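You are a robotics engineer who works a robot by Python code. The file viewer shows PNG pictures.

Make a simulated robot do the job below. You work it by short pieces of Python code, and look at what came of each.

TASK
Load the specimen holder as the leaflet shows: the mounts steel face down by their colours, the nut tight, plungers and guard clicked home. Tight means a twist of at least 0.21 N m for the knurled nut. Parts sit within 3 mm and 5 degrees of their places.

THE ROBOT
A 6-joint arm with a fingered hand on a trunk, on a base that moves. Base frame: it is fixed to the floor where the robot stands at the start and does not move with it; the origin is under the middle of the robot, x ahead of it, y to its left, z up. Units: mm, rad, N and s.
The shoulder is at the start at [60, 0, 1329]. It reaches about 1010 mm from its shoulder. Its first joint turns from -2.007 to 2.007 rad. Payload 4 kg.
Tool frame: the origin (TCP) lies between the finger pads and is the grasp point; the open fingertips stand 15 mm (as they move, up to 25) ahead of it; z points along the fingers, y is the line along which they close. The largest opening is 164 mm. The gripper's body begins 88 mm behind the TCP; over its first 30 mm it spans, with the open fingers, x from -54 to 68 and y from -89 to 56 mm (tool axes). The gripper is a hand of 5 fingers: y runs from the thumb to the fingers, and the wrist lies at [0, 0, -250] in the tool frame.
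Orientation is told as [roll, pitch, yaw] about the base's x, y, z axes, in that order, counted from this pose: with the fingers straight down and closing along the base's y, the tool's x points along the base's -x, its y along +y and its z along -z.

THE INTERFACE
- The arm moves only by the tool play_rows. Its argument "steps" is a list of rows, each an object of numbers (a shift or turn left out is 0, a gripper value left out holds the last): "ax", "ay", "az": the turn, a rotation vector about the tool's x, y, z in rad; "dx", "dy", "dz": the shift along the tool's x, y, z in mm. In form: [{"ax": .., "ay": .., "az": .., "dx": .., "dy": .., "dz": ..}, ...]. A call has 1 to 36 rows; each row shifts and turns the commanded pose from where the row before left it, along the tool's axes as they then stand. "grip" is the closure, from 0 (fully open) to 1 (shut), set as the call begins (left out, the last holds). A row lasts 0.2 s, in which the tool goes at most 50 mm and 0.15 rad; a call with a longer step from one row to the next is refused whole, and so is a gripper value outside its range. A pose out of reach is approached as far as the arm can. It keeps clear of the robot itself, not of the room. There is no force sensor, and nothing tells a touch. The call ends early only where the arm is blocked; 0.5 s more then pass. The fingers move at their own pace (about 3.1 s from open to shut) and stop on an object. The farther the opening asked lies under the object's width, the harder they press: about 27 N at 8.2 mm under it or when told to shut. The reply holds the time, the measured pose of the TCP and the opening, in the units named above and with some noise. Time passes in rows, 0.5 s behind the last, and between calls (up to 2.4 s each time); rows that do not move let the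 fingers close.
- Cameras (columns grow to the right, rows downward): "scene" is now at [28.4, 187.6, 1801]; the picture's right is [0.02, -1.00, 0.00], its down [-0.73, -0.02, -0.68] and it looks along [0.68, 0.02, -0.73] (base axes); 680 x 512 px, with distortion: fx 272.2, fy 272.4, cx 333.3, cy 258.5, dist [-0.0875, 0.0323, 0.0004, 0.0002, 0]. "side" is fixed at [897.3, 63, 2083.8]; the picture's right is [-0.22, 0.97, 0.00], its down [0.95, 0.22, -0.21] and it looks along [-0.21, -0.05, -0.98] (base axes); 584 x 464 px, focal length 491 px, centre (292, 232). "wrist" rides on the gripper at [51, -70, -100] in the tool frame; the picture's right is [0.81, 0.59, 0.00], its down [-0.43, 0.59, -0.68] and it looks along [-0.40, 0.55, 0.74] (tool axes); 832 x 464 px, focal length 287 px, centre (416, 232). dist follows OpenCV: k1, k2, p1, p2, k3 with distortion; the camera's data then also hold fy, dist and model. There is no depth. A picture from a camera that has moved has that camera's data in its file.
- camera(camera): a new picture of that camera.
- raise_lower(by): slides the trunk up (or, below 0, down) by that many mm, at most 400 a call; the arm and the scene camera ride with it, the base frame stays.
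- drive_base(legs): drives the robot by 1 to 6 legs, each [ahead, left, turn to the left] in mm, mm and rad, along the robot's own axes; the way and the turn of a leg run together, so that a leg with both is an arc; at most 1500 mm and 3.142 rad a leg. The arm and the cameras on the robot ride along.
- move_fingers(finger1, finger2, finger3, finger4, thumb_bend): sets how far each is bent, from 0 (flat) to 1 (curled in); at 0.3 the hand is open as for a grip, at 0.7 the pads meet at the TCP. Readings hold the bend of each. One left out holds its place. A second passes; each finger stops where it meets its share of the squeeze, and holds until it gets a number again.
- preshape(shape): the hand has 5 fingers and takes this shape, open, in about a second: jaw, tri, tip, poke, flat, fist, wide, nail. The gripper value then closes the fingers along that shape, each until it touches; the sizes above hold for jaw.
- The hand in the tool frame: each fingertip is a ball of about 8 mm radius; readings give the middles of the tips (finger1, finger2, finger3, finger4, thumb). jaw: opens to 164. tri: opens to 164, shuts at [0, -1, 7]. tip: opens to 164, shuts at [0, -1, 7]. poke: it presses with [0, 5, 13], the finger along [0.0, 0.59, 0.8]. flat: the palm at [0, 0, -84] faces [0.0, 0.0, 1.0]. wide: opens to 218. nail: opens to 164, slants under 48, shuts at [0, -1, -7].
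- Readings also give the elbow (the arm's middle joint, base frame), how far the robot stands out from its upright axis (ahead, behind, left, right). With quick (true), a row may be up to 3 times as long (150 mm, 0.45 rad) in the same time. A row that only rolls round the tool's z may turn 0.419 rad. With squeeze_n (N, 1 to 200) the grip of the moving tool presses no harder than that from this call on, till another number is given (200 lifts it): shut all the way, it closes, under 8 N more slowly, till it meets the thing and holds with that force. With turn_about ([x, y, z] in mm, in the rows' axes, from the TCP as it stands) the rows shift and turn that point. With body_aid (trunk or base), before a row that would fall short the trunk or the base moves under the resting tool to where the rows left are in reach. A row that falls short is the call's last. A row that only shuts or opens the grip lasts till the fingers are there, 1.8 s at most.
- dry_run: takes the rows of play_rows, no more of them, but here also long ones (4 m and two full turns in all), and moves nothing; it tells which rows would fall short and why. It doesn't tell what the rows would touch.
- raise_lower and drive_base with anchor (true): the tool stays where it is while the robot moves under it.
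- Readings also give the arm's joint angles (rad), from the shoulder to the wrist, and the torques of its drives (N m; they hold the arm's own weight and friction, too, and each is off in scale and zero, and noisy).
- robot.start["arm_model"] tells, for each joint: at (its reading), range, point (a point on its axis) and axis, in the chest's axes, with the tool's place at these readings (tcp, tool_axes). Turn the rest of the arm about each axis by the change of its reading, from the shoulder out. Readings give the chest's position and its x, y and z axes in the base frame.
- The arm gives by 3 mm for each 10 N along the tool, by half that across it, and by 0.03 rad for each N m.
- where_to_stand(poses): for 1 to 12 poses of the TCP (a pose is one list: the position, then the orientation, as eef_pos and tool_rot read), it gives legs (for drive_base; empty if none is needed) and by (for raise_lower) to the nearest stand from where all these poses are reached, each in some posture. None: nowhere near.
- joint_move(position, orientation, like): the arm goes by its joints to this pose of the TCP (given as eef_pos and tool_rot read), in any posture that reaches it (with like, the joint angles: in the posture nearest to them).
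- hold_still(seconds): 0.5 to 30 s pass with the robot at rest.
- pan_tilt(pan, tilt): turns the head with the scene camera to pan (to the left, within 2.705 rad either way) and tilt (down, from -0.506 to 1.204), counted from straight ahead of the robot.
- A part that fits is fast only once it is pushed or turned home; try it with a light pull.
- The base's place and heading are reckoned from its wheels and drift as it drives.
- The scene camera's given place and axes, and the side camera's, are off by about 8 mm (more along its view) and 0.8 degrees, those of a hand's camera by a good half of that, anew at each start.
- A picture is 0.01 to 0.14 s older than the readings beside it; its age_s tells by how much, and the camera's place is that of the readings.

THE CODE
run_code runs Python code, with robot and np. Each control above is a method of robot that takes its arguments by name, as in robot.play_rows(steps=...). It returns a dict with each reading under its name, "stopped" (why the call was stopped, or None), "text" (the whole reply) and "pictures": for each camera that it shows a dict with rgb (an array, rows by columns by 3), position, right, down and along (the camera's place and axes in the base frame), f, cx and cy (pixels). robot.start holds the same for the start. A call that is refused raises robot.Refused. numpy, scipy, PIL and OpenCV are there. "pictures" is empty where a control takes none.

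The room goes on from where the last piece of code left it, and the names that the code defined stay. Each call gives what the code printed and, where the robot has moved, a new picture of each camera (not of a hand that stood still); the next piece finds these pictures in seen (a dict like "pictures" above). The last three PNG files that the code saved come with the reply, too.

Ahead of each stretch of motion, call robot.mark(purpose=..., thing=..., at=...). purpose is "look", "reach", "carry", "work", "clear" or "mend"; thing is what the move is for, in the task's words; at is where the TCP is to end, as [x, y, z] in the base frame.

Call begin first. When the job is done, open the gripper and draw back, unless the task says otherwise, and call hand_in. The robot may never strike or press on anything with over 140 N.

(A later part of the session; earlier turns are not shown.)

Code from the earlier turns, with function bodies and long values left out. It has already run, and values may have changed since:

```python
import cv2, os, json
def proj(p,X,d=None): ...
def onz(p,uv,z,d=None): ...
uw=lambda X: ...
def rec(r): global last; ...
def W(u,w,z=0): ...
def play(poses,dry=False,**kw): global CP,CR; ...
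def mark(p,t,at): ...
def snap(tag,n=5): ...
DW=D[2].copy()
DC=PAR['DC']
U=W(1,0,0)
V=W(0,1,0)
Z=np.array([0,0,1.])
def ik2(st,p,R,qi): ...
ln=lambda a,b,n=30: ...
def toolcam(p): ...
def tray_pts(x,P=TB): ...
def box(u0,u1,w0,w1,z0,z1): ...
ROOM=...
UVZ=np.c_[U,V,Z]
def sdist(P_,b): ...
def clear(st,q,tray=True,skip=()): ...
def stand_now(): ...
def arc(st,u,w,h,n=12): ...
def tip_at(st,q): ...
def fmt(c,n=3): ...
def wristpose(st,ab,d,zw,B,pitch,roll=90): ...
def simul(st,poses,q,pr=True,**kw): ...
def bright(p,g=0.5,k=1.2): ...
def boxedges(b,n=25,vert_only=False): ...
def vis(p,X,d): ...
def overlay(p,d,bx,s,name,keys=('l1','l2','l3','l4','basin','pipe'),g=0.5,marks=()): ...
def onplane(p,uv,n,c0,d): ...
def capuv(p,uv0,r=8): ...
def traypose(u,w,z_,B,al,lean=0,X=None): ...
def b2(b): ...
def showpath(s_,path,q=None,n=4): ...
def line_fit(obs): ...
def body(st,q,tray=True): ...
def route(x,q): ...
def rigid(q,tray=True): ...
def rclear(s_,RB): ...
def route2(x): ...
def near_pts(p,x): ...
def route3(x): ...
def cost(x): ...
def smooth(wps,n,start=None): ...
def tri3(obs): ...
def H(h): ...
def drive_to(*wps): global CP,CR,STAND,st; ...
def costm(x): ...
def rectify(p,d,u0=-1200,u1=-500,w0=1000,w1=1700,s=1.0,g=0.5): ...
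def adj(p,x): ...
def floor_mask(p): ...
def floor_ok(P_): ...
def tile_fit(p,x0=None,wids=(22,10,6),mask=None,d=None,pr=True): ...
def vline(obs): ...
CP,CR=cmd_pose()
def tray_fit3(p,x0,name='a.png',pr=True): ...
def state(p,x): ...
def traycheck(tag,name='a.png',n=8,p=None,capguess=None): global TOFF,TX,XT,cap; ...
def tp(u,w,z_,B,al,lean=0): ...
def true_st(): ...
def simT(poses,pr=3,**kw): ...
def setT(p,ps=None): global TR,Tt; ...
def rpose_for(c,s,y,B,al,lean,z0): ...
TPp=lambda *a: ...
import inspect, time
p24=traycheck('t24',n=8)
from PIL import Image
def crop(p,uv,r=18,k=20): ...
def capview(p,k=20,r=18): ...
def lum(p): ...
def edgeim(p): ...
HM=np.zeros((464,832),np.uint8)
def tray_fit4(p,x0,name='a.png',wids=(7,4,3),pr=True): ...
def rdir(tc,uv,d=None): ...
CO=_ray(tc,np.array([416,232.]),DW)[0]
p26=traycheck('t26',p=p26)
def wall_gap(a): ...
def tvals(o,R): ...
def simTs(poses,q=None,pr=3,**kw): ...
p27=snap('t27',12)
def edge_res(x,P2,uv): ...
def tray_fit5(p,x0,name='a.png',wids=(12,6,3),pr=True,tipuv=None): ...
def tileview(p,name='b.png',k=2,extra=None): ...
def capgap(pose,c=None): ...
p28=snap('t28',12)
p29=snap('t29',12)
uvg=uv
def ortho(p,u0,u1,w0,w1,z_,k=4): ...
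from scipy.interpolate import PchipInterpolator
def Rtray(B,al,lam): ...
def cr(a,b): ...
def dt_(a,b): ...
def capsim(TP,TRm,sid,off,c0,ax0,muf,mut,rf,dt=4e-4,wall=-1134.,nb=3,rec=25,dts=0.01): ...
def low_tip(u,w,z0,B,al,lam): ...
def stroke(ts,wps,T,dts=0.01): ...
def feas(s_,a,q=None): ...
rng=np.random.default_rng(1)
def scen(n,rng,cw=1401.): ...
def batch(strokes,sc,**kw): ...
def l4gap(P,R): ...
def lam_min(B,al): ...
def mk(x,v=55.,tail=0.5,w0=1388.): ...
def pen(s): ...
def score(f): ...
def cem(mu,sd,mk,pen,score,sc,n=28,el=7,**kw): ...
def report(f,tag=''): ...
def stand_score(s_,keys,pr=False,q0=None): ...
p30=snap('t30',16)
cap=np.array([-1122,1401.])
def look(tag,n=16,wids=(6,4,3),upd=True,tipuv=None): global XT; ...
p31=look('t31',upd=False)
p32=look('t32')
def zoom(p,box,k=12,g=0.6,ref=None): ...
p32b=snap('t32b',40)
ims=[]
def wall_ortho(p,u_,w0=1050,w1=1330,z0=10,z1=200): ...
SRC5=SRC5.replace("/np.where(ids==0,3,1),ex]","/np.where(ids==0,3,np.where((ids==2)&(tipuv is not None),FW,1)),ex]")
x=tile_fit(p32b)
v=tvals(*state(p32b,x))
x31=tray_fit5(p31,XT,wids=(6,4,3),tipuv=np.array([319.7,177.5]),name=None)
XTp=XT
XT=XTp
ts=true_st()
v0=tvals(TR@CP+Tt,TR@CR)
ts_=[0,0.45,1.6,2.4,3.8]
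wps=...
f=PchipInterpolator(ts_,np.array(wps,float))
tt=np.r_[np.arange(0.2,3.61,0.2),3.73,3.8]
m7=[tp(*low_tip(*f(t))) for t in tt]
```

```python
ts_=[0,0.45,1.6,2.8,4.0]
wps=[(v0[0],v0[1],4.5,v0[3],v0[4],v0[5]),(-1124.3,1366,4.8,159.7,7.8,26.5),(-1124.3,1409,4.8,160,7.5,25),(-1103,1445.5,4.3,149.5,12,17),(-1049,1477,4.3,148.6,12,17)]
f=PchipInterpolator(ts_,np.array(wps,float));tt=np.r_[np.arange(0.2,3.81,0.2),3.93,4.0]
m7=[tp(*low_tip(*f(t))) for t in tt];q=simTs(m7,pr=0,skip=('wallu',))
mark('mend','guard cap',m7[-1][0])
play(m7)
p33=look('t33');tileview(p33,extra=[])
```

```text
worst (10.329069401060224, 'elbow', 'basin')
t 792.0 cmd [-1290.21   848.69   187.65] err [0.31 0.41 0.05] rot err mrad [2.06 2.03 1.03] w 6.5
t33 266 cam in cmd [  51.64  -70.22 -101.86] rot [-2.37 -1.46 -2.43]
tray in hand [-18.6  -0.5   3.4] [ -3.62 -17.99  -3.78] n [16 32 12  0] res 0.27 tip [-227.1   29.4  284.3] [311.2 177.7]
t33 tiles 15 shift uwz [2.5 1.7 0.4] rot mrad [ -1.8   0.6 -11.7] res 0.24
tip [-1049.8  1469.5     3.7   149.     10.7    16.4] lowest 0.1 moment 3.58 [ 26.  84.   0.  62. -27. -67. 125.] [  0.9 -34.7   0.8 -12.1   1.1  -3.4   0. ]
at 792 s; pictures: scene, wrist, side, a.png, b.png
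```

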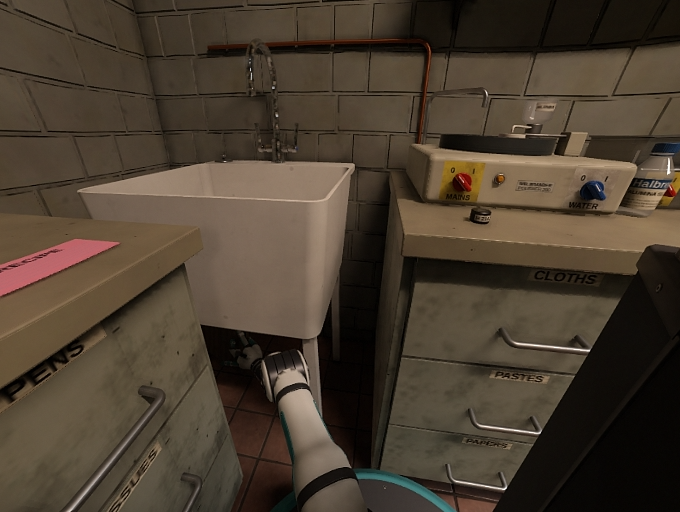

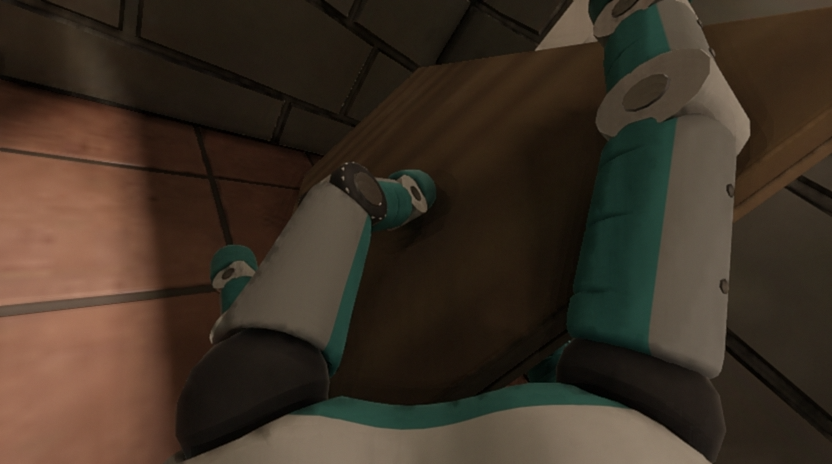

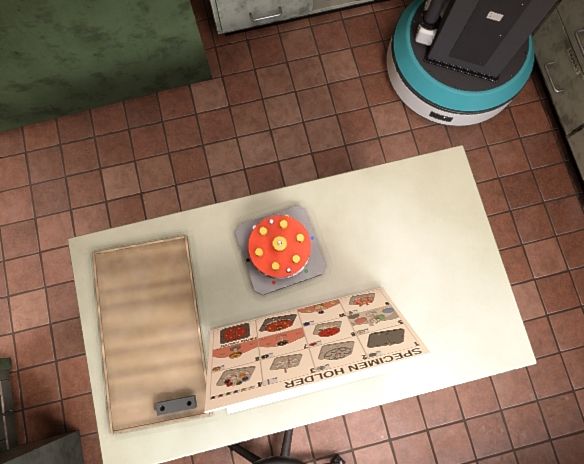

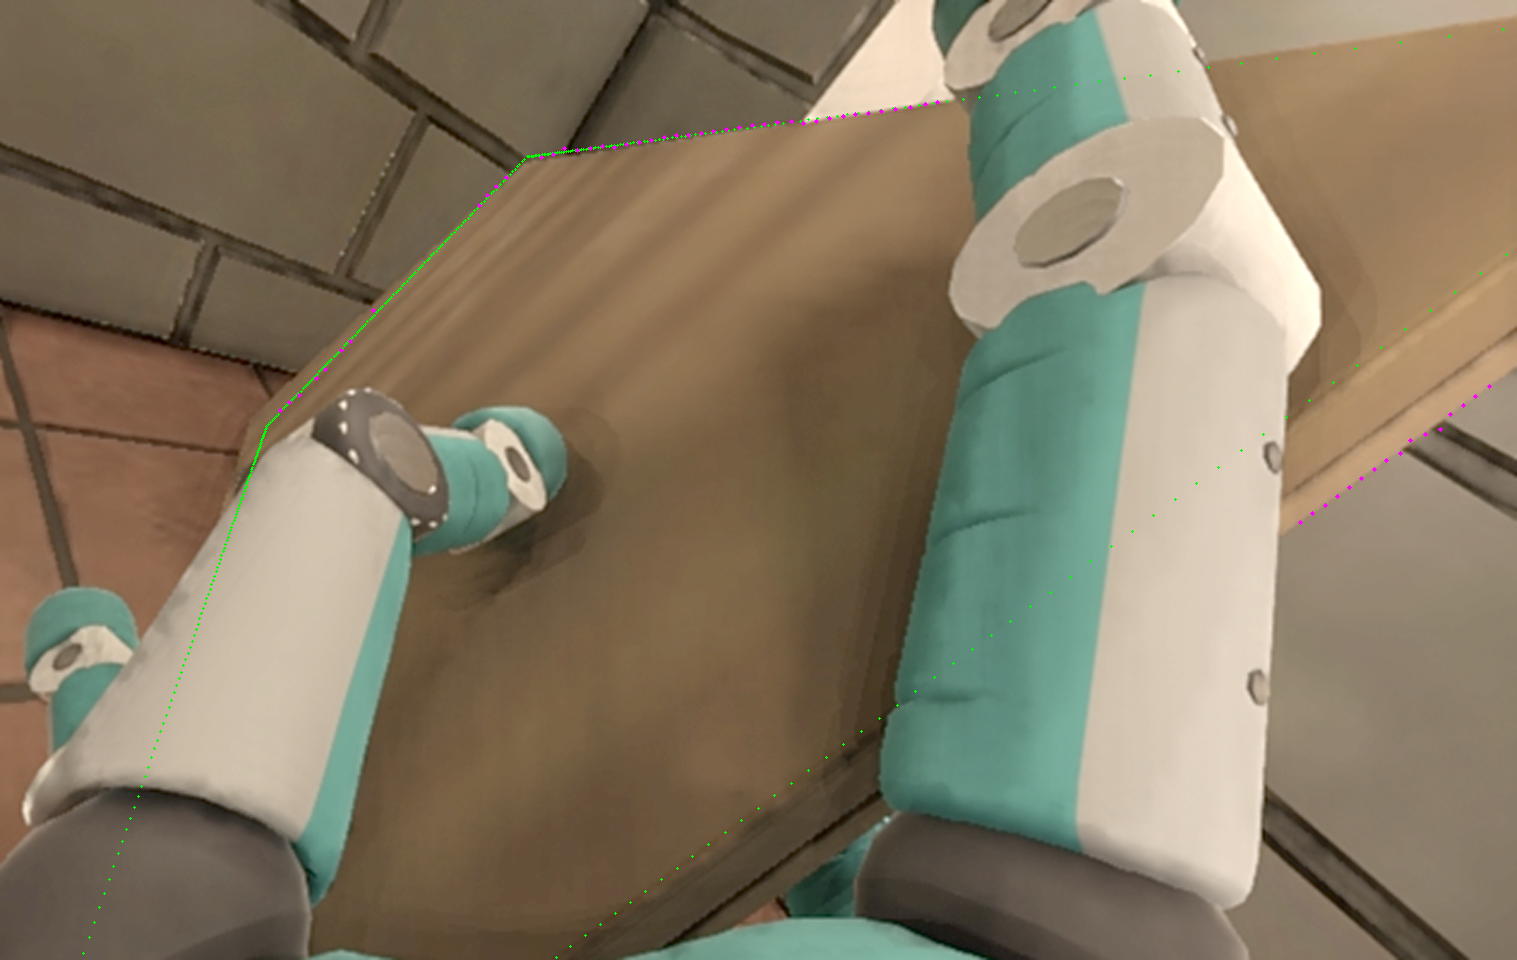

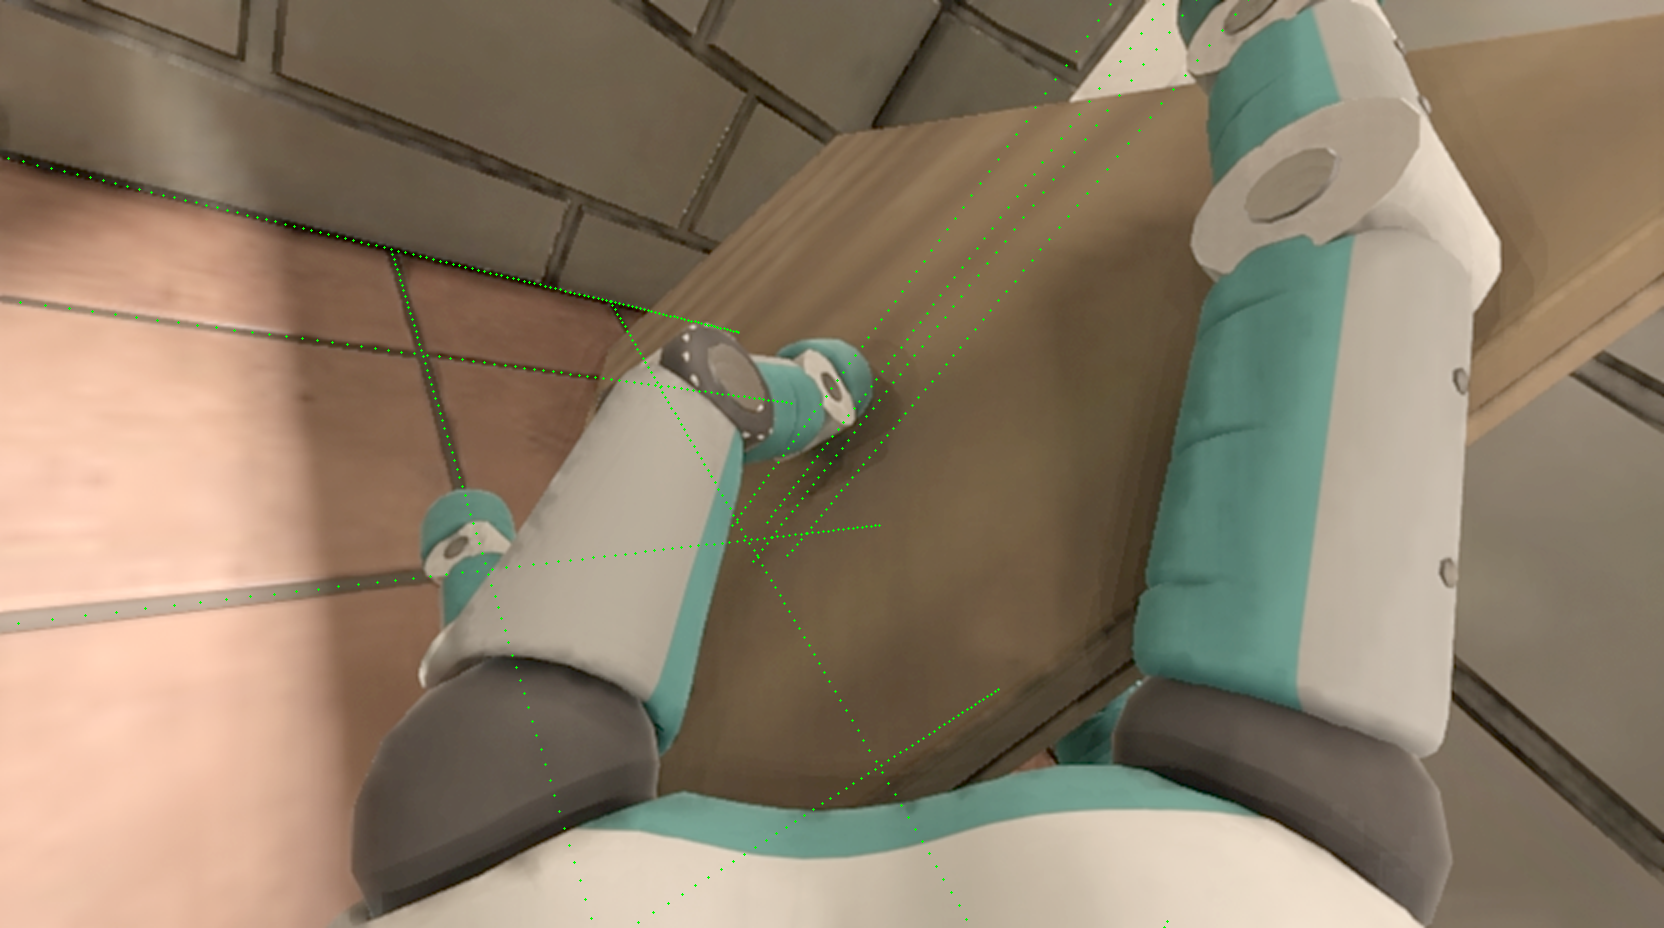

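```python
FW=1
a=np.ascontiguousarray(zoom(p33,(280,140,350,210),12));Image.fromarray(a).save('b.png')
x_=tray_fit5(p33,p32b['XT'],wids=(16,10,5,3))
```

```text
tray in hand [-8.4 -2.2  6.8] [ -3.43 -19.92   0.34] n [18 49 28  7] res 0.45 tip [-227.2   14.8  280.7] [302.9 172.3]
at 792 s; pictures: b.png, a.png
```

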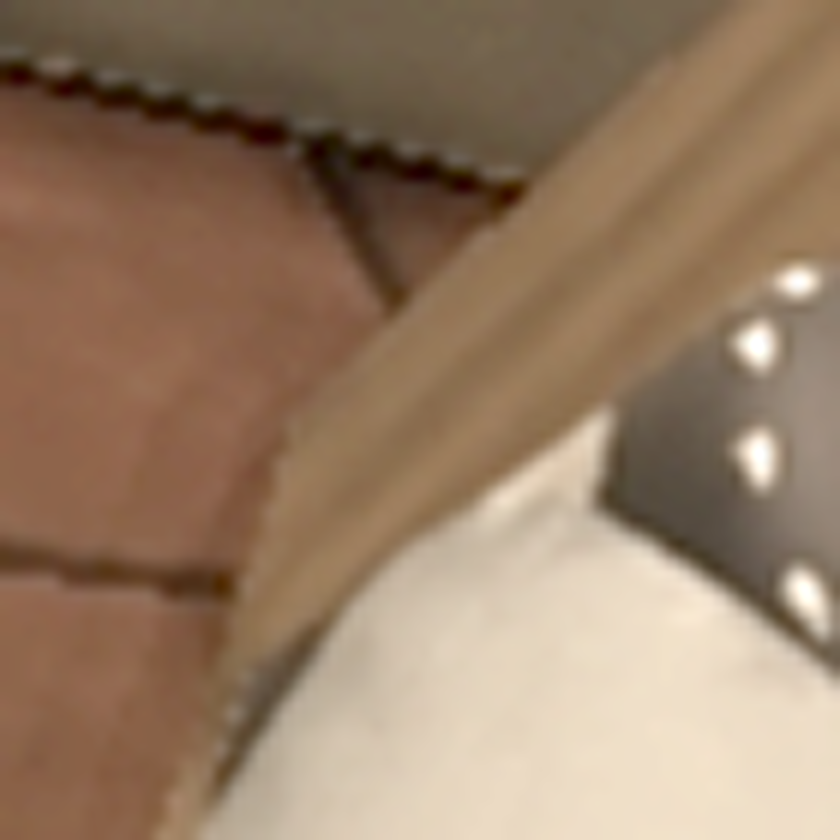

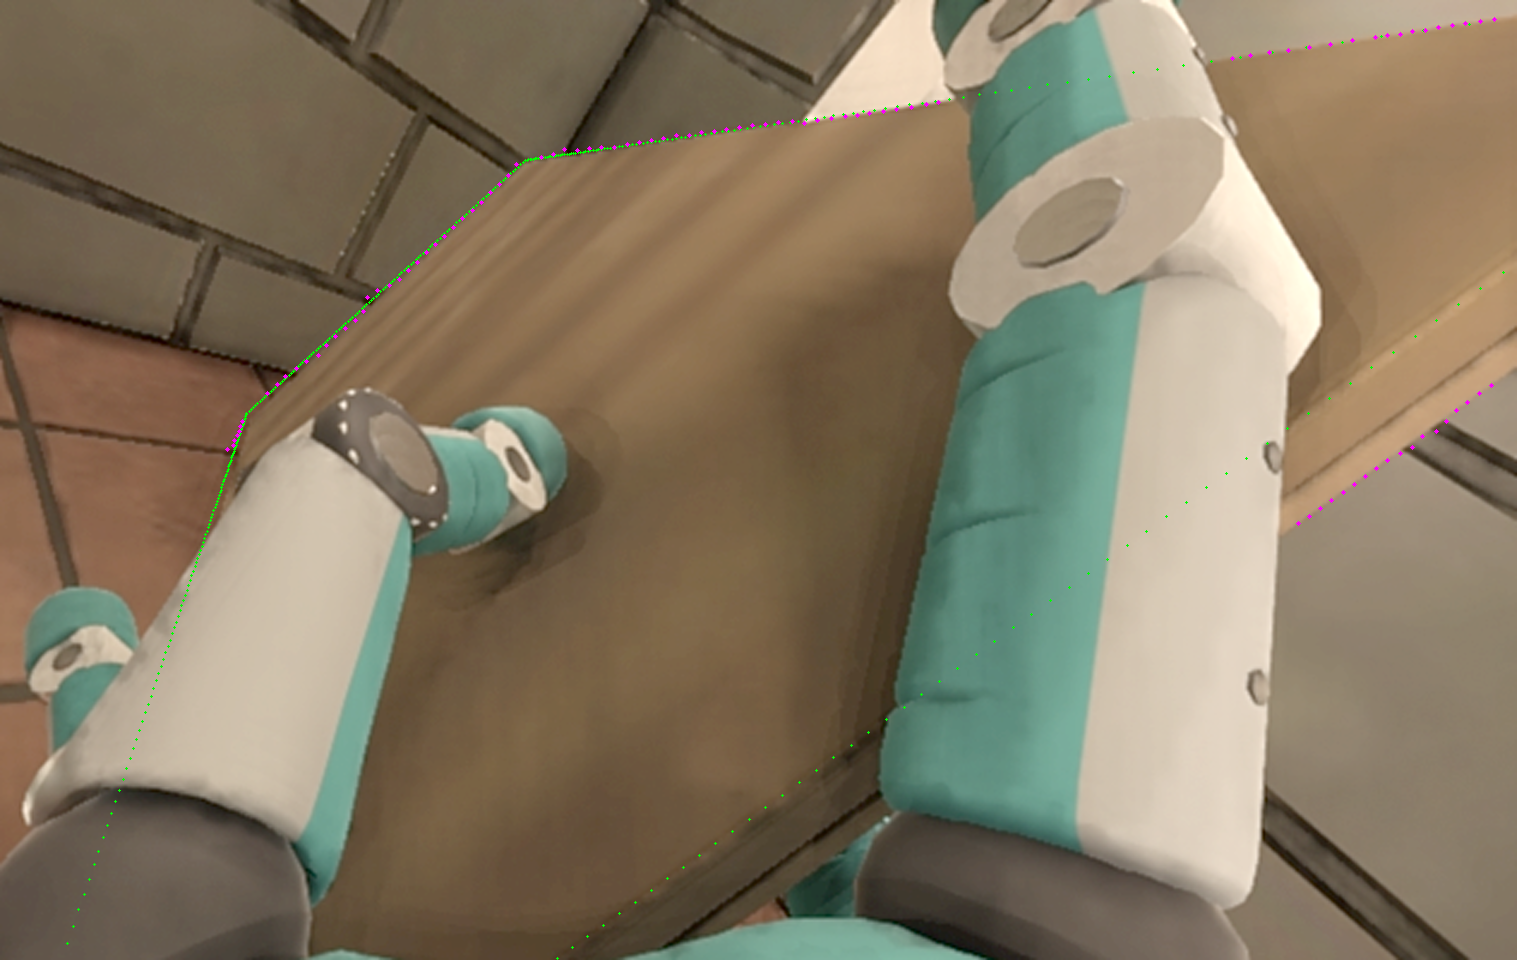

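```python
XT=tray_fit5(p33,x_,wids=(5,3),tipuv=np.array([304.0,174.0]),name=None);p33['XT']=XT.copy()
TF=inspect.getsource(tile_fit).replace("x[3:]/[.005,.005,.015]","(x[3:]-RP)/[.002,.002,.003]");RP=W(-0.0008,0.0016,0);exec(TF)
x=tile_fit(p33);v=tvals(*state(p33,x));print(v.round(1),'lowest',v[2]+13*Rtray(*v[3:])[2,1])
setT(p33,[p30,p32b,p33]);ts=true_st();print(np.round(ts,1),tvals(TR@CP+Tt,TR@CR).round(1))
qn=np.array(last['joint angles']);print(fmt(clear(ts,qn),5))
print(last['fingertips'])
```

```text
tray in hand [-10.1  -1.9   6. ] [ -3.39 -19.81  -0.34] n [18 50 29  7] res 0.34 tip [-228.1   16.8  280.4] [303.5 173.7]
t33 tiles 13 shift uwz [3.3 4.8 0.2] rot mrad [-1.6  1.7 -2.1] res 0.32
[-1054.4  1456.7     6.9   150.9    12.2    20. ] lowest 2.507516787771065
[-169.9  666.4  148.7  472.4] [-1054.4  1456.7     6.9   151.2    12.3    20. ]
elbow-basin 10 elbow-l1 18 tray-l4 23 fore0-l1 24 upper-basin 25
[[88.8, -28.4, 5.4], [2.9, 10.5, 6.7], [-8.4, 10.8, 7.5], [-100.1, -31.9, 0.1], [0.0, -6.4, 4.4]]
at 792 s; pictures: none, as the robot has not moved
```

```python
m8=smooth([tp(-1058,1450,24,151,11.5,18),tp(-1060,1470,38,147.5,11,13),tp(-1050,1540,34,140.5,12,0)],16);q=simTs(m8,pr=2)
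```

```text
0 [-1055.  1456.     8.] [ 26.  84.  62. -27. -67. 125.]  elbow-basin 10 elbow-l1 18 tray-l4 22
2 [-1057.  1451.    17.] [ 26.  83.  64. -27. -68. 124.]  elbow-basin 5 elbow-l1 19 upper-basin 21
4 [-1059.  1452.    29.] [ 25.  81.  66. -25. -69. 121.]  elbow-basin 3 fore0-basin 18 upper-basin 19
6 [-1060.  1467.    38.] [ 23.  80.  67. -22. -68. 116.]  elbow-basin 6 fore0-basin 17 upper-basin 21
8 [-1057.  1489.    38.] [ 22.  80.  66. -21. -67. 111.]  elbow-basin 9 fore0-basin 19 upper-basin 25
10 [-1054.  1511.    37.] [ 22.  81.  64. -19. -65. 107.]  elbow-basin 12 fore0-basin 23 upper-basin 28
12 [-1052.  1529.    35.] [ 21.  82.  61. -19. -63. 104.]  elbow-basin 15 fore0-basin 27 upper-basin 32
14 [-1050.  1539.    34.] [ 21.  82.  60. -18. -61. 102.]  elbow-basin 17 fore0-basin 29 upper-basin 34
15 [-1050.  1540.    34.] [ 21.  82.  60. -18. -61. 102.]  elbow-basin 17 fore0-basin 30 upper-basin 34
worst (3.036321069825213, 'elbow', 'basin')
at 792 s; pictures: none, as the robot has not moved
```

```python
m8=smooth([tp(-1064,1454,24,151,9.5,18),tp(-1068,1474,36,147.5,8,13),tp(-1056,1543,33,140.5,9,0)],16);q=simTs(m8,pr=2)
print(min(wall_gap(tvals(TR@a+Tt,TR@b))[0] for a,b in m8)-10)
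```

```text
0 [-1055.  1456.     8.] [ 26.  84.  62. -27. -67. 125.]  elbow-basin 11 elbow-l1 18 tray-l4 22
2 [-1060.  1454.    17.] [ 26.  85.  61. -26. -69. 124.]  elbow-basin 15 elbow-l1 20 fore0-l1 25
4 [-1065.  1456.    28.] [ 25.  85.  62. -25. -71. 121.]  elbow-basin 18 elbow-l1 25 fore0-l1 32
6 [-1068.  1471.    36.] [ 23.  85.  62. -21. -71. 116.]  elbow-basin 22 base-rearh 35 base-left 35
8 [-1065.  1493.    36.] [ 22.  85.  60. -20. -69. 111.]  elbow-basin 24 base-rearh 35 base-left 35
10 [-1061.  1514.    35.] [ 22.  86.  58. -19. -68. 107.]  elbow-basin 28 base-rearh 35 base-left 35
12 [-1058.  1532.    34.] [ 21.  87.  56. -18. -66. 103.]  elbow-basin 32 base-rearh 35 base-left 35
14 [-1056.  1542.    33.] [ 21.  87.  55. -17. -64. 101.]  base-rearh 35 base-left 35 elbow-basin 35
15 [-1056.  1543.    33.] [ 21.  87.  55. -17. -64. 101.]  base-rearh 35 base-left 35 elbow-basin 36
worst (11.936619999279309, 'elbow', 'basin')
40.4
at 792 s; pictures: none, as the robot has not moved
```

```python
mark('mend','guard cap',m8[-1][0])
play(m8)
p34=look('t34',n=24,wids=(12,6,3))
def findcap(p,pr=True,name='c.png'):
    global cap,uvg
    f=p['rgb'].astype(np.float32);b=cv2.GaussianBlur(f[:,:,2]-f[:,:,0],(0,0),1.5)-0.8*np.clip(cv2.GaussianBlur(f[:,:,1]-f[:,:,0],(0,0),1.5),0,None)
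    b=b-1.0*np.clip(cv2.GaussianBlur(f[:,:,1]-f[:,:,2],(0,0),1.5),0,None)
    j=np.unravel_index(b.argmax(),b.shape);print('blue',b.max().round(1),j[::-1])
    if b.max()>6:
        uv,_=capuv(p,(j[1],j[0]),12);cap=uw(onz(adj(p,p['tile']),uv,CZ,DW))[:2];p['cap']=cap.copy();p['capuv']=uvg=uv;print('cap',cap.round(1),uv.round(1))
        Image.fromarray(capview(p,24,16)).save(name)
CZ=11.5
findcap(p34);tileview(p34)
```

```text
t 795.4 cmd [-1330.45   824.97   203.92] err [-0.05  2.13  0.78] rot err mrad [-1.71 -2.2  -1.66] w 5.2
t34 267 cam in cmd [  52.02  -69.28 -100.25] rot [-1.34 -5.26  0.17]
tray in hand [-12.3  -2.    8.2] [ -1.31 -21.38   2.22] n [20 50 28 19] res 0.4 tip [-237.8   -1.8  277. ] [288.6 169.4]
t34 tiles 18 shift uwz [4.  5.6 0.4] rot mrad [-0.8  2.  -3.7] res 0.36
tip [-1065.1  1528.4    22.5   142.8    10.7     2.7] lowest 21.9 moment 3.94 [ 21.  87.   0.  55. -17. -64. 101.] [  0.7 -34.8   0.7 -14.6   0.8  -3.8   0. ]
blue -0.7 (np.int64(602), np.int64(393))
at 795 s; pictures: scene, wrist, side, a.png, b.png
```

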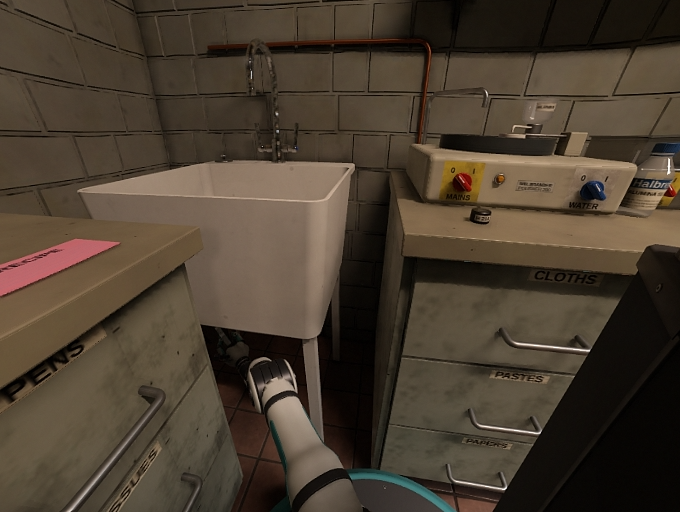

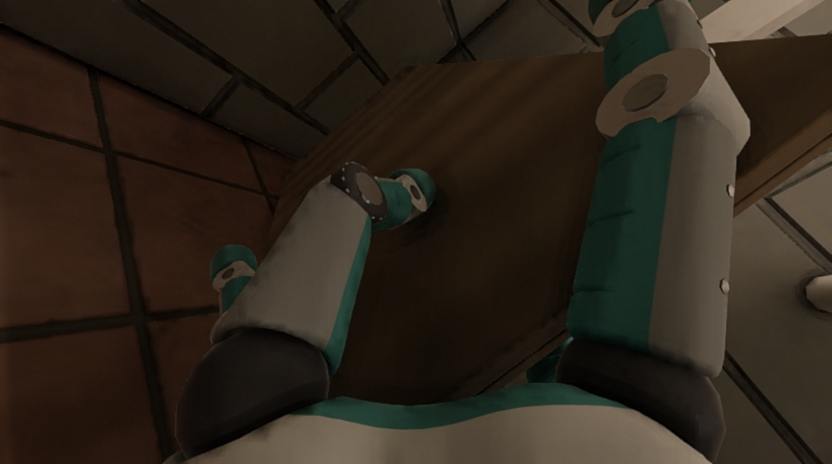

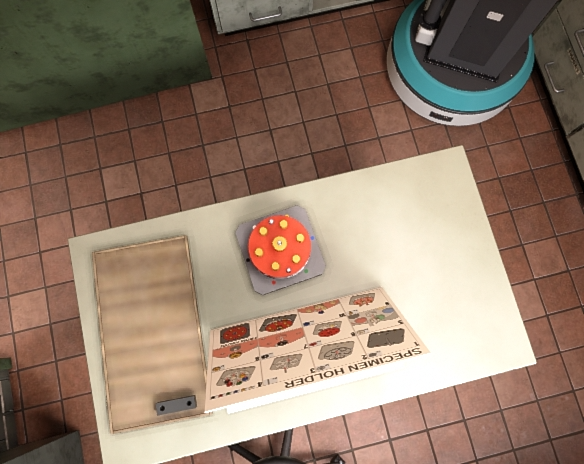

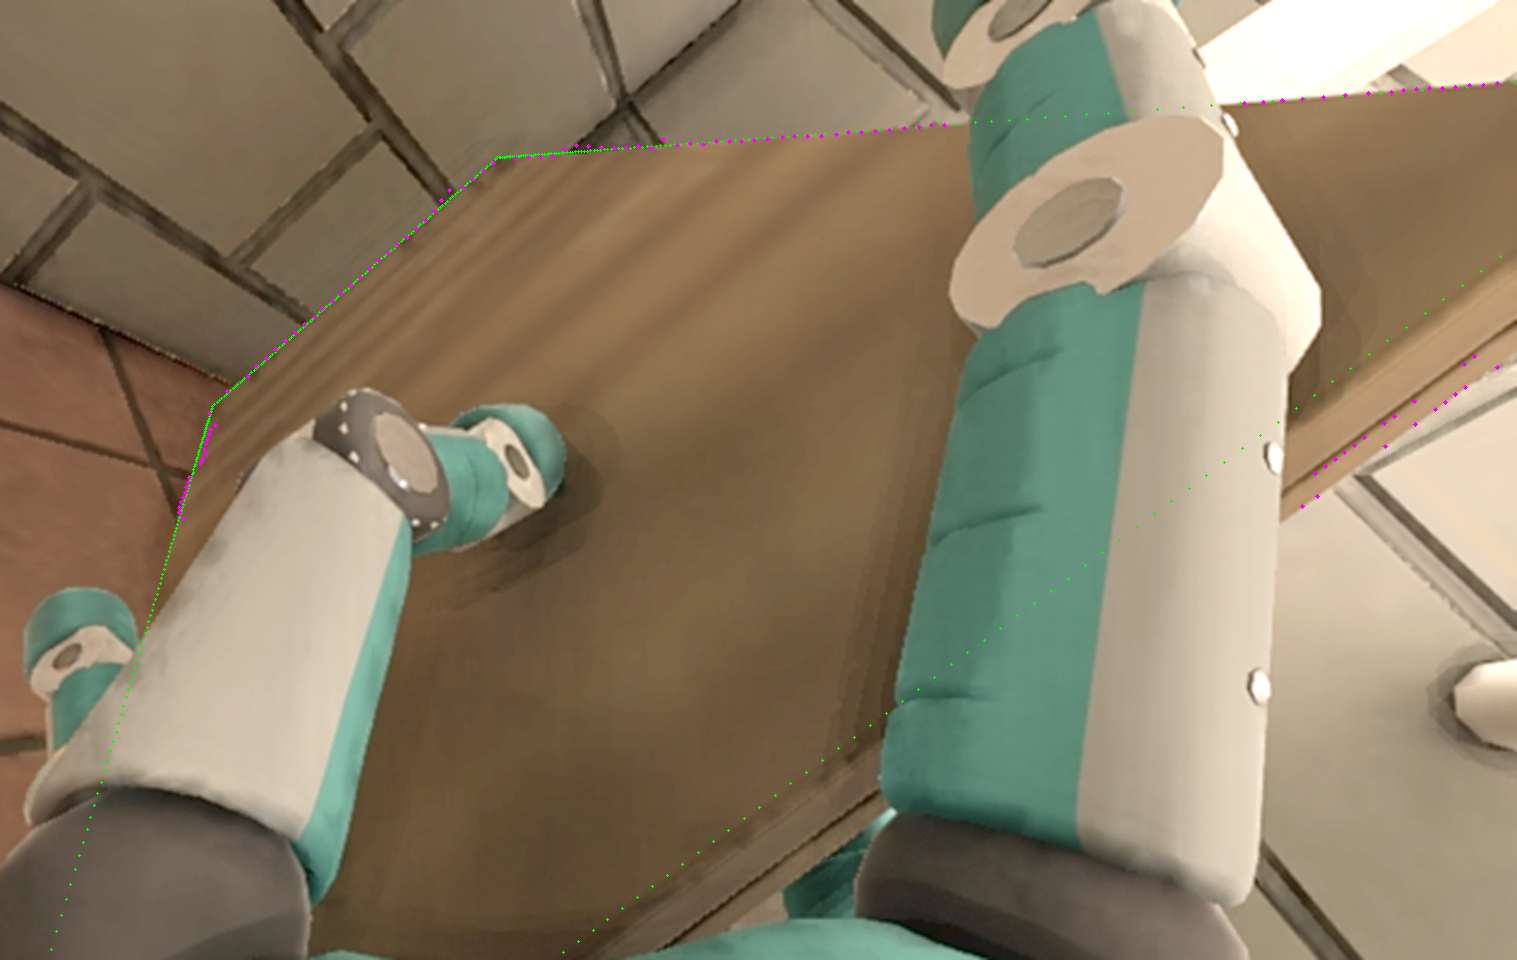

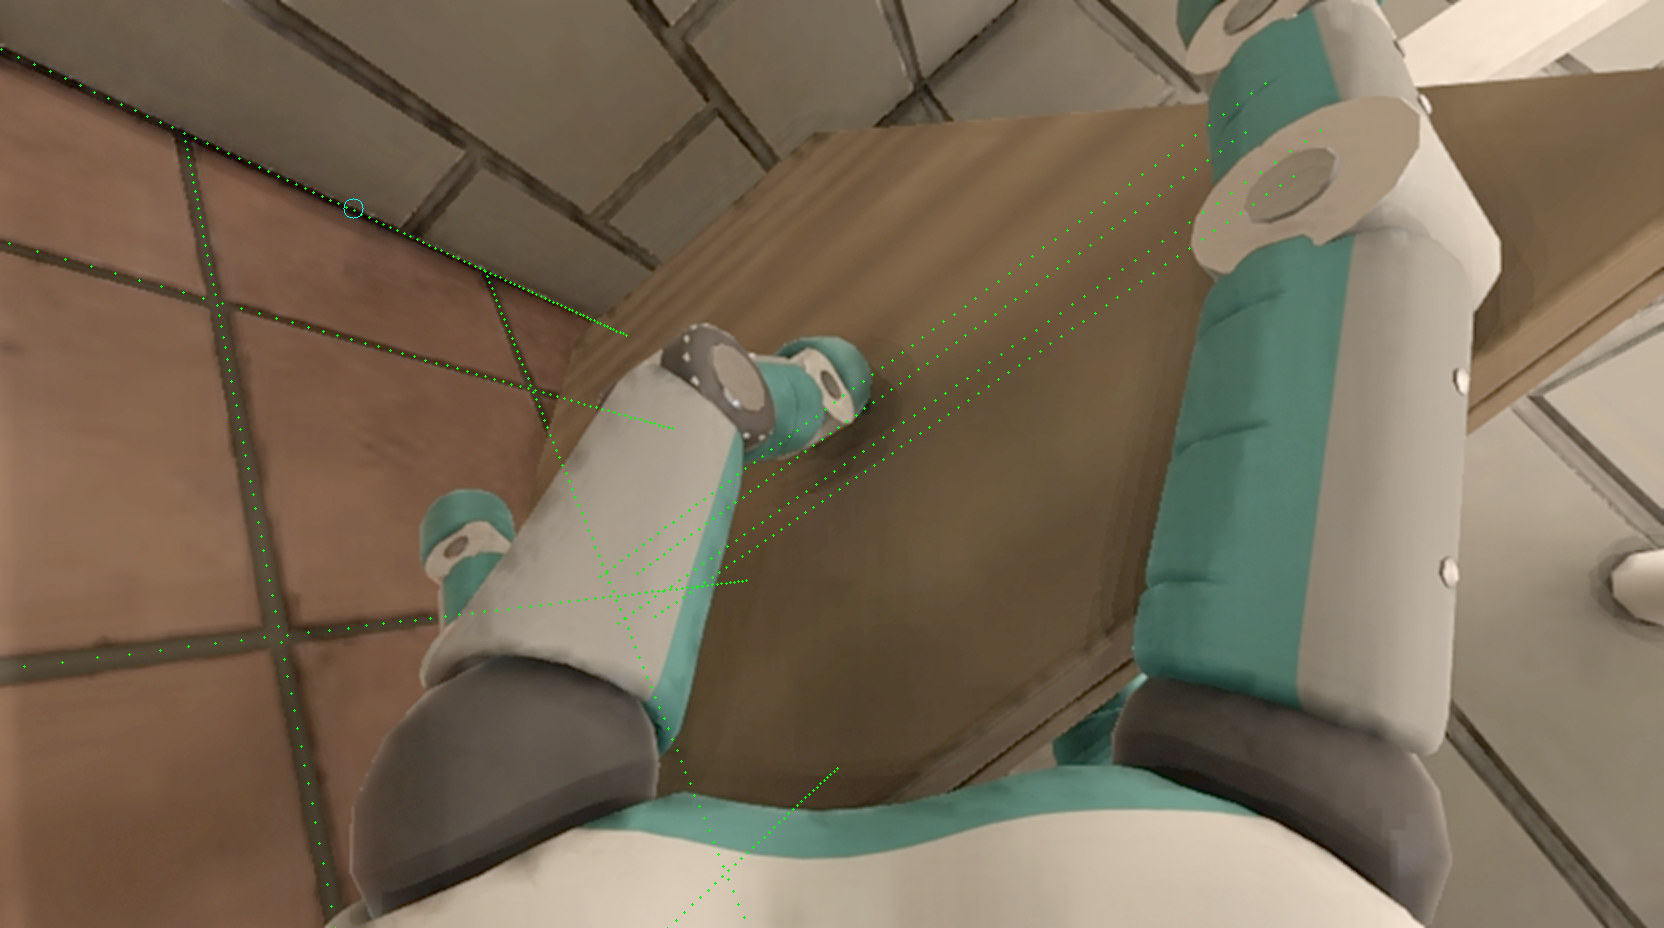

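```python
def floormap(ps,u0=-1140,u1=-300,w0=1000,w1=1660,k=1.2,name='a.png',z_=8):
    ims=[]
    for p in ps:
        qa=adj(p,p['tile']);uu,ww=np.meshgrid(np.arange(u0,u1,1/k),np.arange(w1,w0,-1/k));X=(uu[...,None]*U+ww[...,None]*V+z_*Z).reshape(-1,3)
        uv=proj(qa,X,DW);uv[(X-qa['position'])@qa['along']<0.3*np.linalg.norm(X-qa['position'],axis=1)]=-50;uv=uv.reshape(*uu.shape,2).astype(np.float32)-0.5
        a=cv2.remap(np.clip((p['rgb']/255.)**0.55*330,0,255).astype(np.uint8),uv[...,0],uv[...,1],cv2.INTER_LINEAR);a=np.ascontiguousarray(a)
        px=lambda u,w:(int((u-u0)*k),int((w1-w)*k))
        for key in('l1','l2','l3','l4','pipe'): b=ROOM[key];cv2.rectangle(a,px(b[0][0],b[0][1]),px(b[1][0],b[1][1]),(255,255,0),1)
        for u_ in range(-1100,u1,100): cv2.putText(a,str(u_),(px(u_,0)[0]-18,14),0,0.4,(0,255,0))
        for w_ in range(1100,w1,100): cv2.putText(a,str(w_),(2,px(0,w_)[1]),0,0.4,(0,255,0))
        if p.get('XT') is not None:
            o,R=state(p,p['tile']);B=(o+tray_pts(p['XT'])@R.T)@UVZ;cv2.polylines(a,[np.array([px(*b[:2]) for b in B])],True,(0,255,255),1)
        ims.append(a)
    Image.fromarray(np.hstack(ims)).save(name)
floormap([p33,p34],k=1)
sp=robot.camera(camera='scene')['pictures']['scene'];fr=np.mean([robot.camera(camera='scene')['pictures']['scene']['rgb'] for i in range(20)],0)
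Image.fromarray(cv2.resize(np.clip((fr[300:512,180:400]/255)**0.55*420,0,255).astype(np.uint8),None,fx=4,fy=4,interpolation=cv2.INTER_CUBIC)).save('b.png')
```

```text
at 795 s; pictures: a.png, b.png
```

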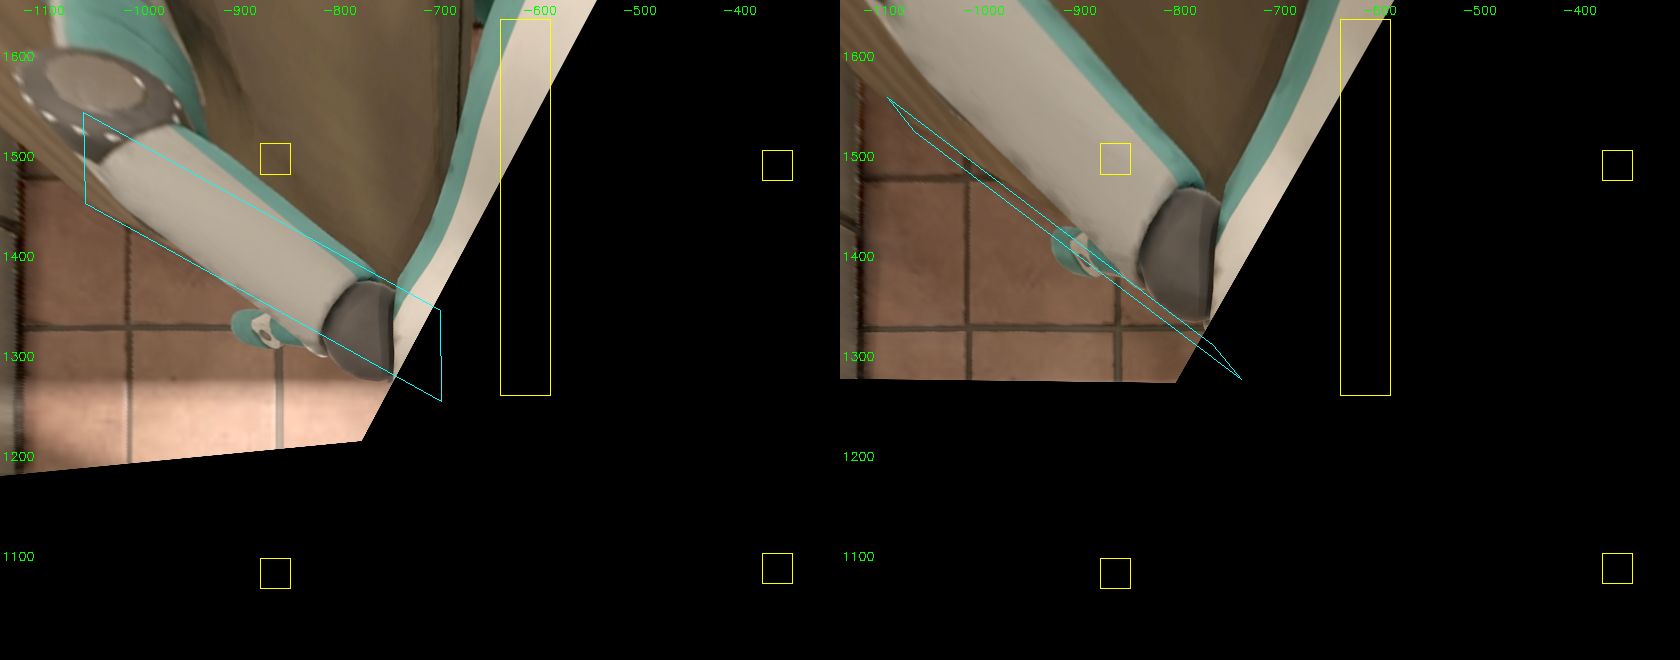

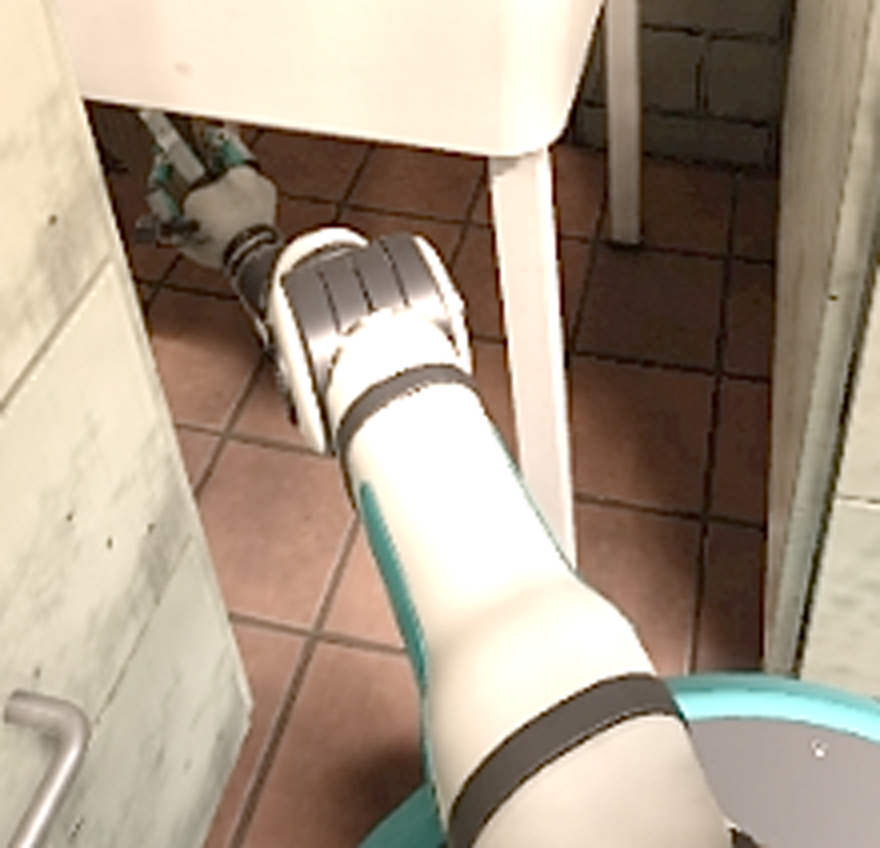

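```python
sp=dict(sp);sp['rgb']=fr
def scenemap(sp,u0=-1140,u1=-100,w0=800,w1=1660,k=1.,z_=8,d=None):
    uu,ww=np.meshgrid(np.arange(u0,u1,1/k),np.arange(w1,w0,-1/k));X=(uu[...,None]*U+ww[...,None]*V+z_*Z).reshape(-1,3);X=(X-Tt)@TR
    uv=proj(sp,X,DC).reshape(*uu.shape,2).astype(np.float32)-0.5
    a=cv2.remap(np.clip((sp['rgb']/255.)**0.55*450,0,255).astype(np.uint8),uv[...,0],uv[...,1],cv2.INTER_CUBIC);a=np.ascontiguousarray(a);px=lambda u,w:(int((u-u0)*k),int((w1-w)*k))
    for key in('l1','l2','l3','l4'): b=ROOM[key];cv2.rectangle(a,px(b[0][0],b[0][1]),px(b[1][0],b[1][1]),(255,255,0),1)
    for u_ in range(-1100,u1,100): cv2.putText(a,str(u_),(px(u_,0)[0]-18,14),0,0.4,(0,255,0))
    for w_ in range(900,w1,100): cv2.putText(a,str(w_),(2,px(0,w_)[1]),0,0.4,(0,255,0))
    return a
Image.fromarray(scenemap(sp)).save('a.png')
f=fr.astype(np.float32);b=cv2.GaussianBlur(f[:,:,2]-f[:,:,0],(0,0),0.8)-np.clip(cv2.GaussianBlur(f[:,:,1]-f[:,:,0],(0,0),0.8),0,None)
Image.fromarray(cv2.resize(np.clip(128+b[300:512,180:400]*10,0,255).astype(np.uint8),None,fx=4,fy=4,interpolation=cv2.INTER_NEAREST)).save('b.png')
```

```text
at 795 s; pictures: a.png, b.png
```

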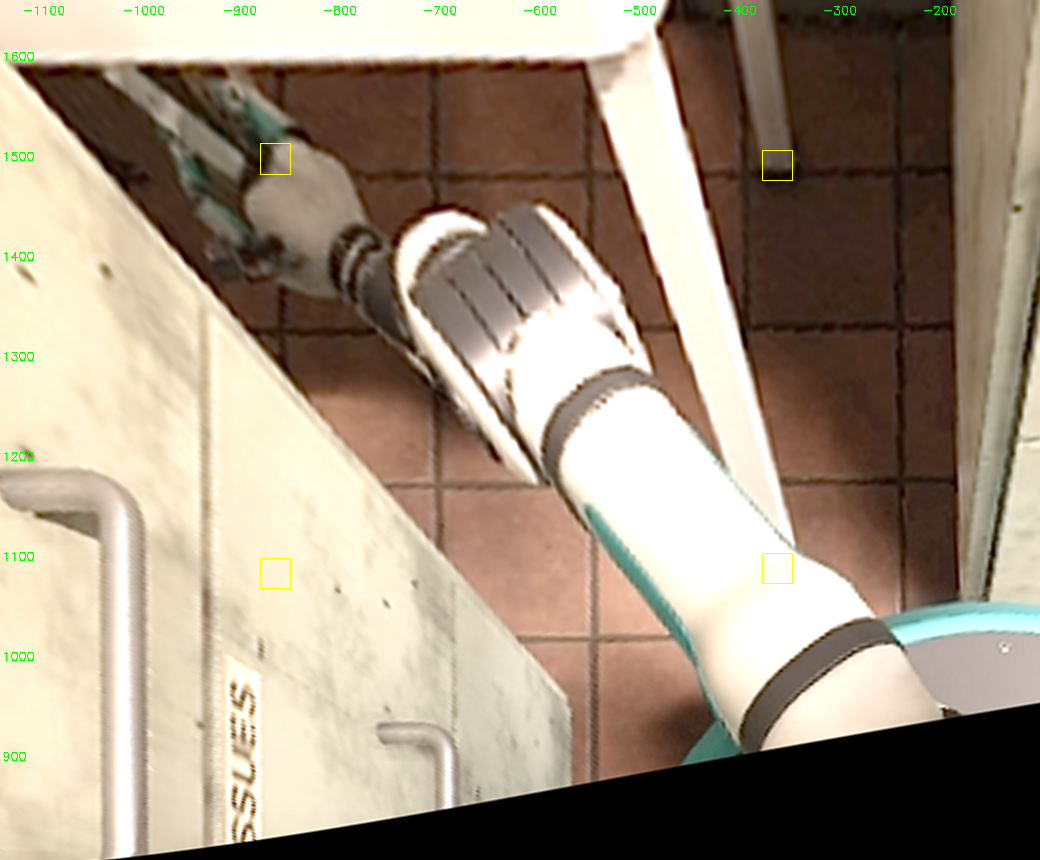

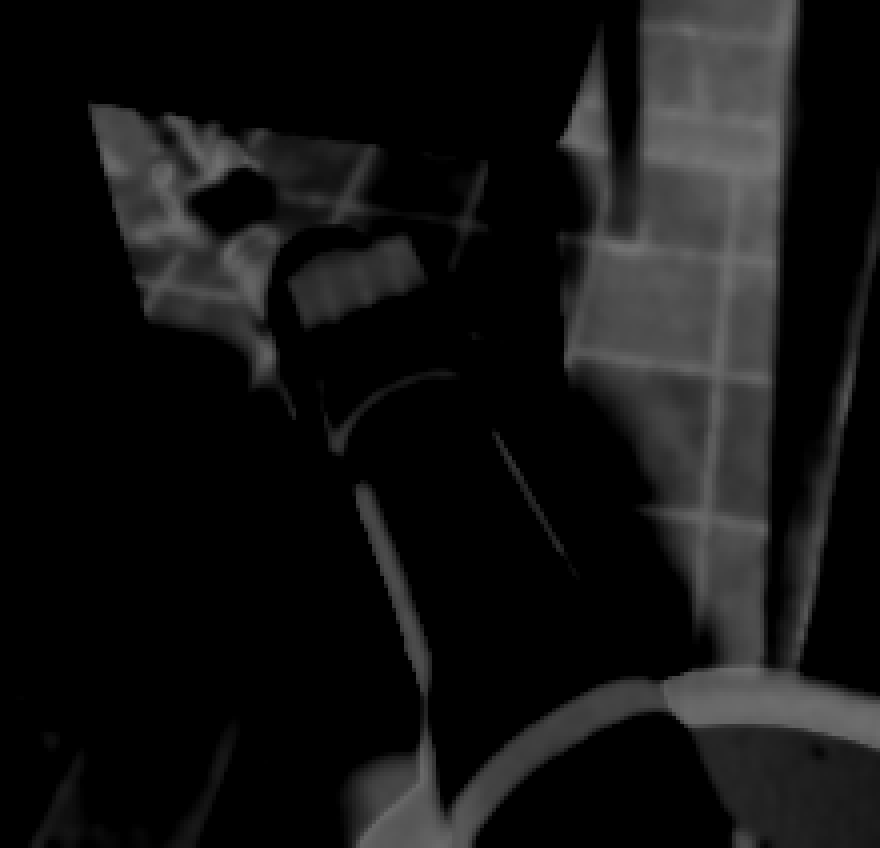

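```python
setT(p34,[p30,p33,p34]);ts=true_st();qn=np.array(last['joint angles'])
tc=toolcam(p34);B_=tray_pts(XT);pts=np.vstack([ln(B_[i],B_[(i+1)%4],60) for i in range(4)]);pts=pts[(pts-CO)@tc['along']>0.3*np.linalg.norm(pts-CO,axis=1)]
TM=HM.copy();cv2.fillPoly(TM,[cv2.convexHull(proj(tc,pts,DW).astype(np.int32))],1);TM[395:,170:740]=1;TM=cv2.dilate(TM,np.ones((7,7),np.uint8))
def visible(o,R,X):
    Xt=(X-o)@R;d=Xt-CO;uv=proj(tc,Xt,DW);ok=(d@tc['along']>0.3*np.linalg.norm(d,axis=1))&(uv[:,0]>4)&(uv[:,0]<828)&(uv[:,1]>4)&(uv[:,1]<460)
    ok[ok]=TM[uv[ok,1].astype(int),uv[ok,0].astype(int)]==0
    c=uw(o+R@CO)[:2];Q=(X@UVZ)[:,:2]-c;L=np.array([-865,1502.])-c;t=(Q@L)/(Q*Q).sum(1);ok&=~((t<1)&(t>0)&(np.linalg.norm(Q*t[:,None]-L,axis=1)<16))
    return ok
GX=np.array([W(u_,w_,10) for u_ in np.arange(-1112,-690,12) for w_ in np.arange(1300,1636,12)]);GQ=GX@UVZ
seen_=visible(*state(p34,p34['tile']),GX);un=~seen_&((GQ[:,0]<-820)|(GQ[:,1]>1590)|((GQ[:,1]<1470)&(GQ[:,1]>1330)));wt=un*np.exp(-np.hypot(GQ[:,0]+1040,GQ[:,1]-1480)/250)
R_=[];t0=time.time()
for it in range(500):
    a=(rng.uniform(-1090,-1000),rng.uniform(1480,1620),rng.uniform(30,170),rng.uniform(128,148),rng.uniform(-8,14),rng.uniform(-60,10))
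    cov=(visible(*traypose(*a),GX)*wt).sum()/wt.sum()
    if cov>0.45:
        s=stand_score(ts,[a]);c=min(c_[0] for c_ in clear(ts,ik2(ts,*traypose(*a),qn)[0]) if c_[1]=='tray')
        if s[0]>8 and c>12: R_.append((round(cov,2),np.round(a),s,round(c)))
R_.sort(key=lambda r:-r[0]);[print(r) for r in R_[:10]];print(time.time()-t0)
```

```text
(np.float64(0.65), array([-1034.,  1586.,   158.,   139.,    -0.,   -17.]), (14.305963390822292, 'elbow', 'basin'), 17)
(np.float64(0.65), array([-1051.,  1562.,   143.,   147.,    -1.,   -25.]), (15.455498305862704, 'base', 'rearh'), 19)
(np.float64(0.61), array([-1009.,  1551.,    55.,   138.,     1.,   -35.]), (np.float64(9.541726479132677), 'j6', ''), 25)
(np.float64(0.57), array([-1032.,  1561.,   107.,   145.,     1.,   -11.]), (15.455498305862704, 'base', 'rearh'), 15)
(np.float64(0.51), array([-1033.,  1596.,    54.,   131.,    11.,   -15.]), (15.455498305862704, 'base', 'rearh'), 16)
(np.float64(0.51), array([-1031.,  1602.,    73.,   133.,     9.,    -6.]), (15.455498305862704, 'base', 'rearh'), 22)
18.474467277526855
at 795 s; pictures: none, as the robot has not moved
```

```python
best=[]
for it in range(300):
    a=(rng.uniform(-1070,-1020),rng.uniform(1550,1600),rng.uniform(110,190),rng.uniform(136,148),rng.uniform(-6,3),rng.uniform(-32,-12))
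    cov=(visible(*traypose(*a),GX)*wt).sum()/wt.sum()
    if cov>0.63:
        s=stand_score(ts,[a]);c=min(c_[0] for c_ in clear(ts,ik2(ts,*traypose(*a),qn)[0]) if c_[1]=='tray')
        if s[0]>14 and c>18: best.append((round(cov,2),np.round(a),s,round(c)))
best.sort(key=lambda r:-r[0]);[print(r) for r in best[:4]]
a=best[0][1];m9=smooth([tp(*a)],10);q=simTs(m9)
```

```text
(np.float64(0.69), array([-1039.,  1562.,   128.,   144.,    -0.,   -28.]), (15.455498305862704, 'base', 'rearh'), 21)
(np.float64(0.68), array([-1025.,  1568.,   117.,   137.,     0.,   -26.]), (15.455498305862704, 'base', 'rearh'), 27)
(np.float64(0.68), array([-1050.,  1577.,   167.,   142.,    -4.,   -27.]), (15.455498305862704, 'base', 'rearh'), 19)
(np.float64(0.67), array([-1043.,  1573.,   178.,   138.,    -2.,   -20.]), (15.455498305862704, 'base', 'rearh'), 31)
0 [-1064.  1530.    25.] [ 21.  87.  55. -18. -65. 101.]  tray-wallu 29 base-rearh 33 elbow-basin 36
3 [-1054.  1544.    55.] [ 22.  87.  55. -22. -69.  93.]  tray-wallu 26 base-rearh 33 elbow-basin 34
6 [-1043.  1558.   104.] [ 24.  87.  56. -28. -74.  82.]  tray-wallu 21 elbow-basin 28 tray-l4 29
9 [-1039.  1562.   128.] [ 24.  86.  56. -31. -76.  77.]  tray-wallu 18 tray-l4 22 elbow-basin 24
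worst (18.90160825518069, 'tray', 'wallu')
at 795 s; pictures: none, as the robot has not moved
```

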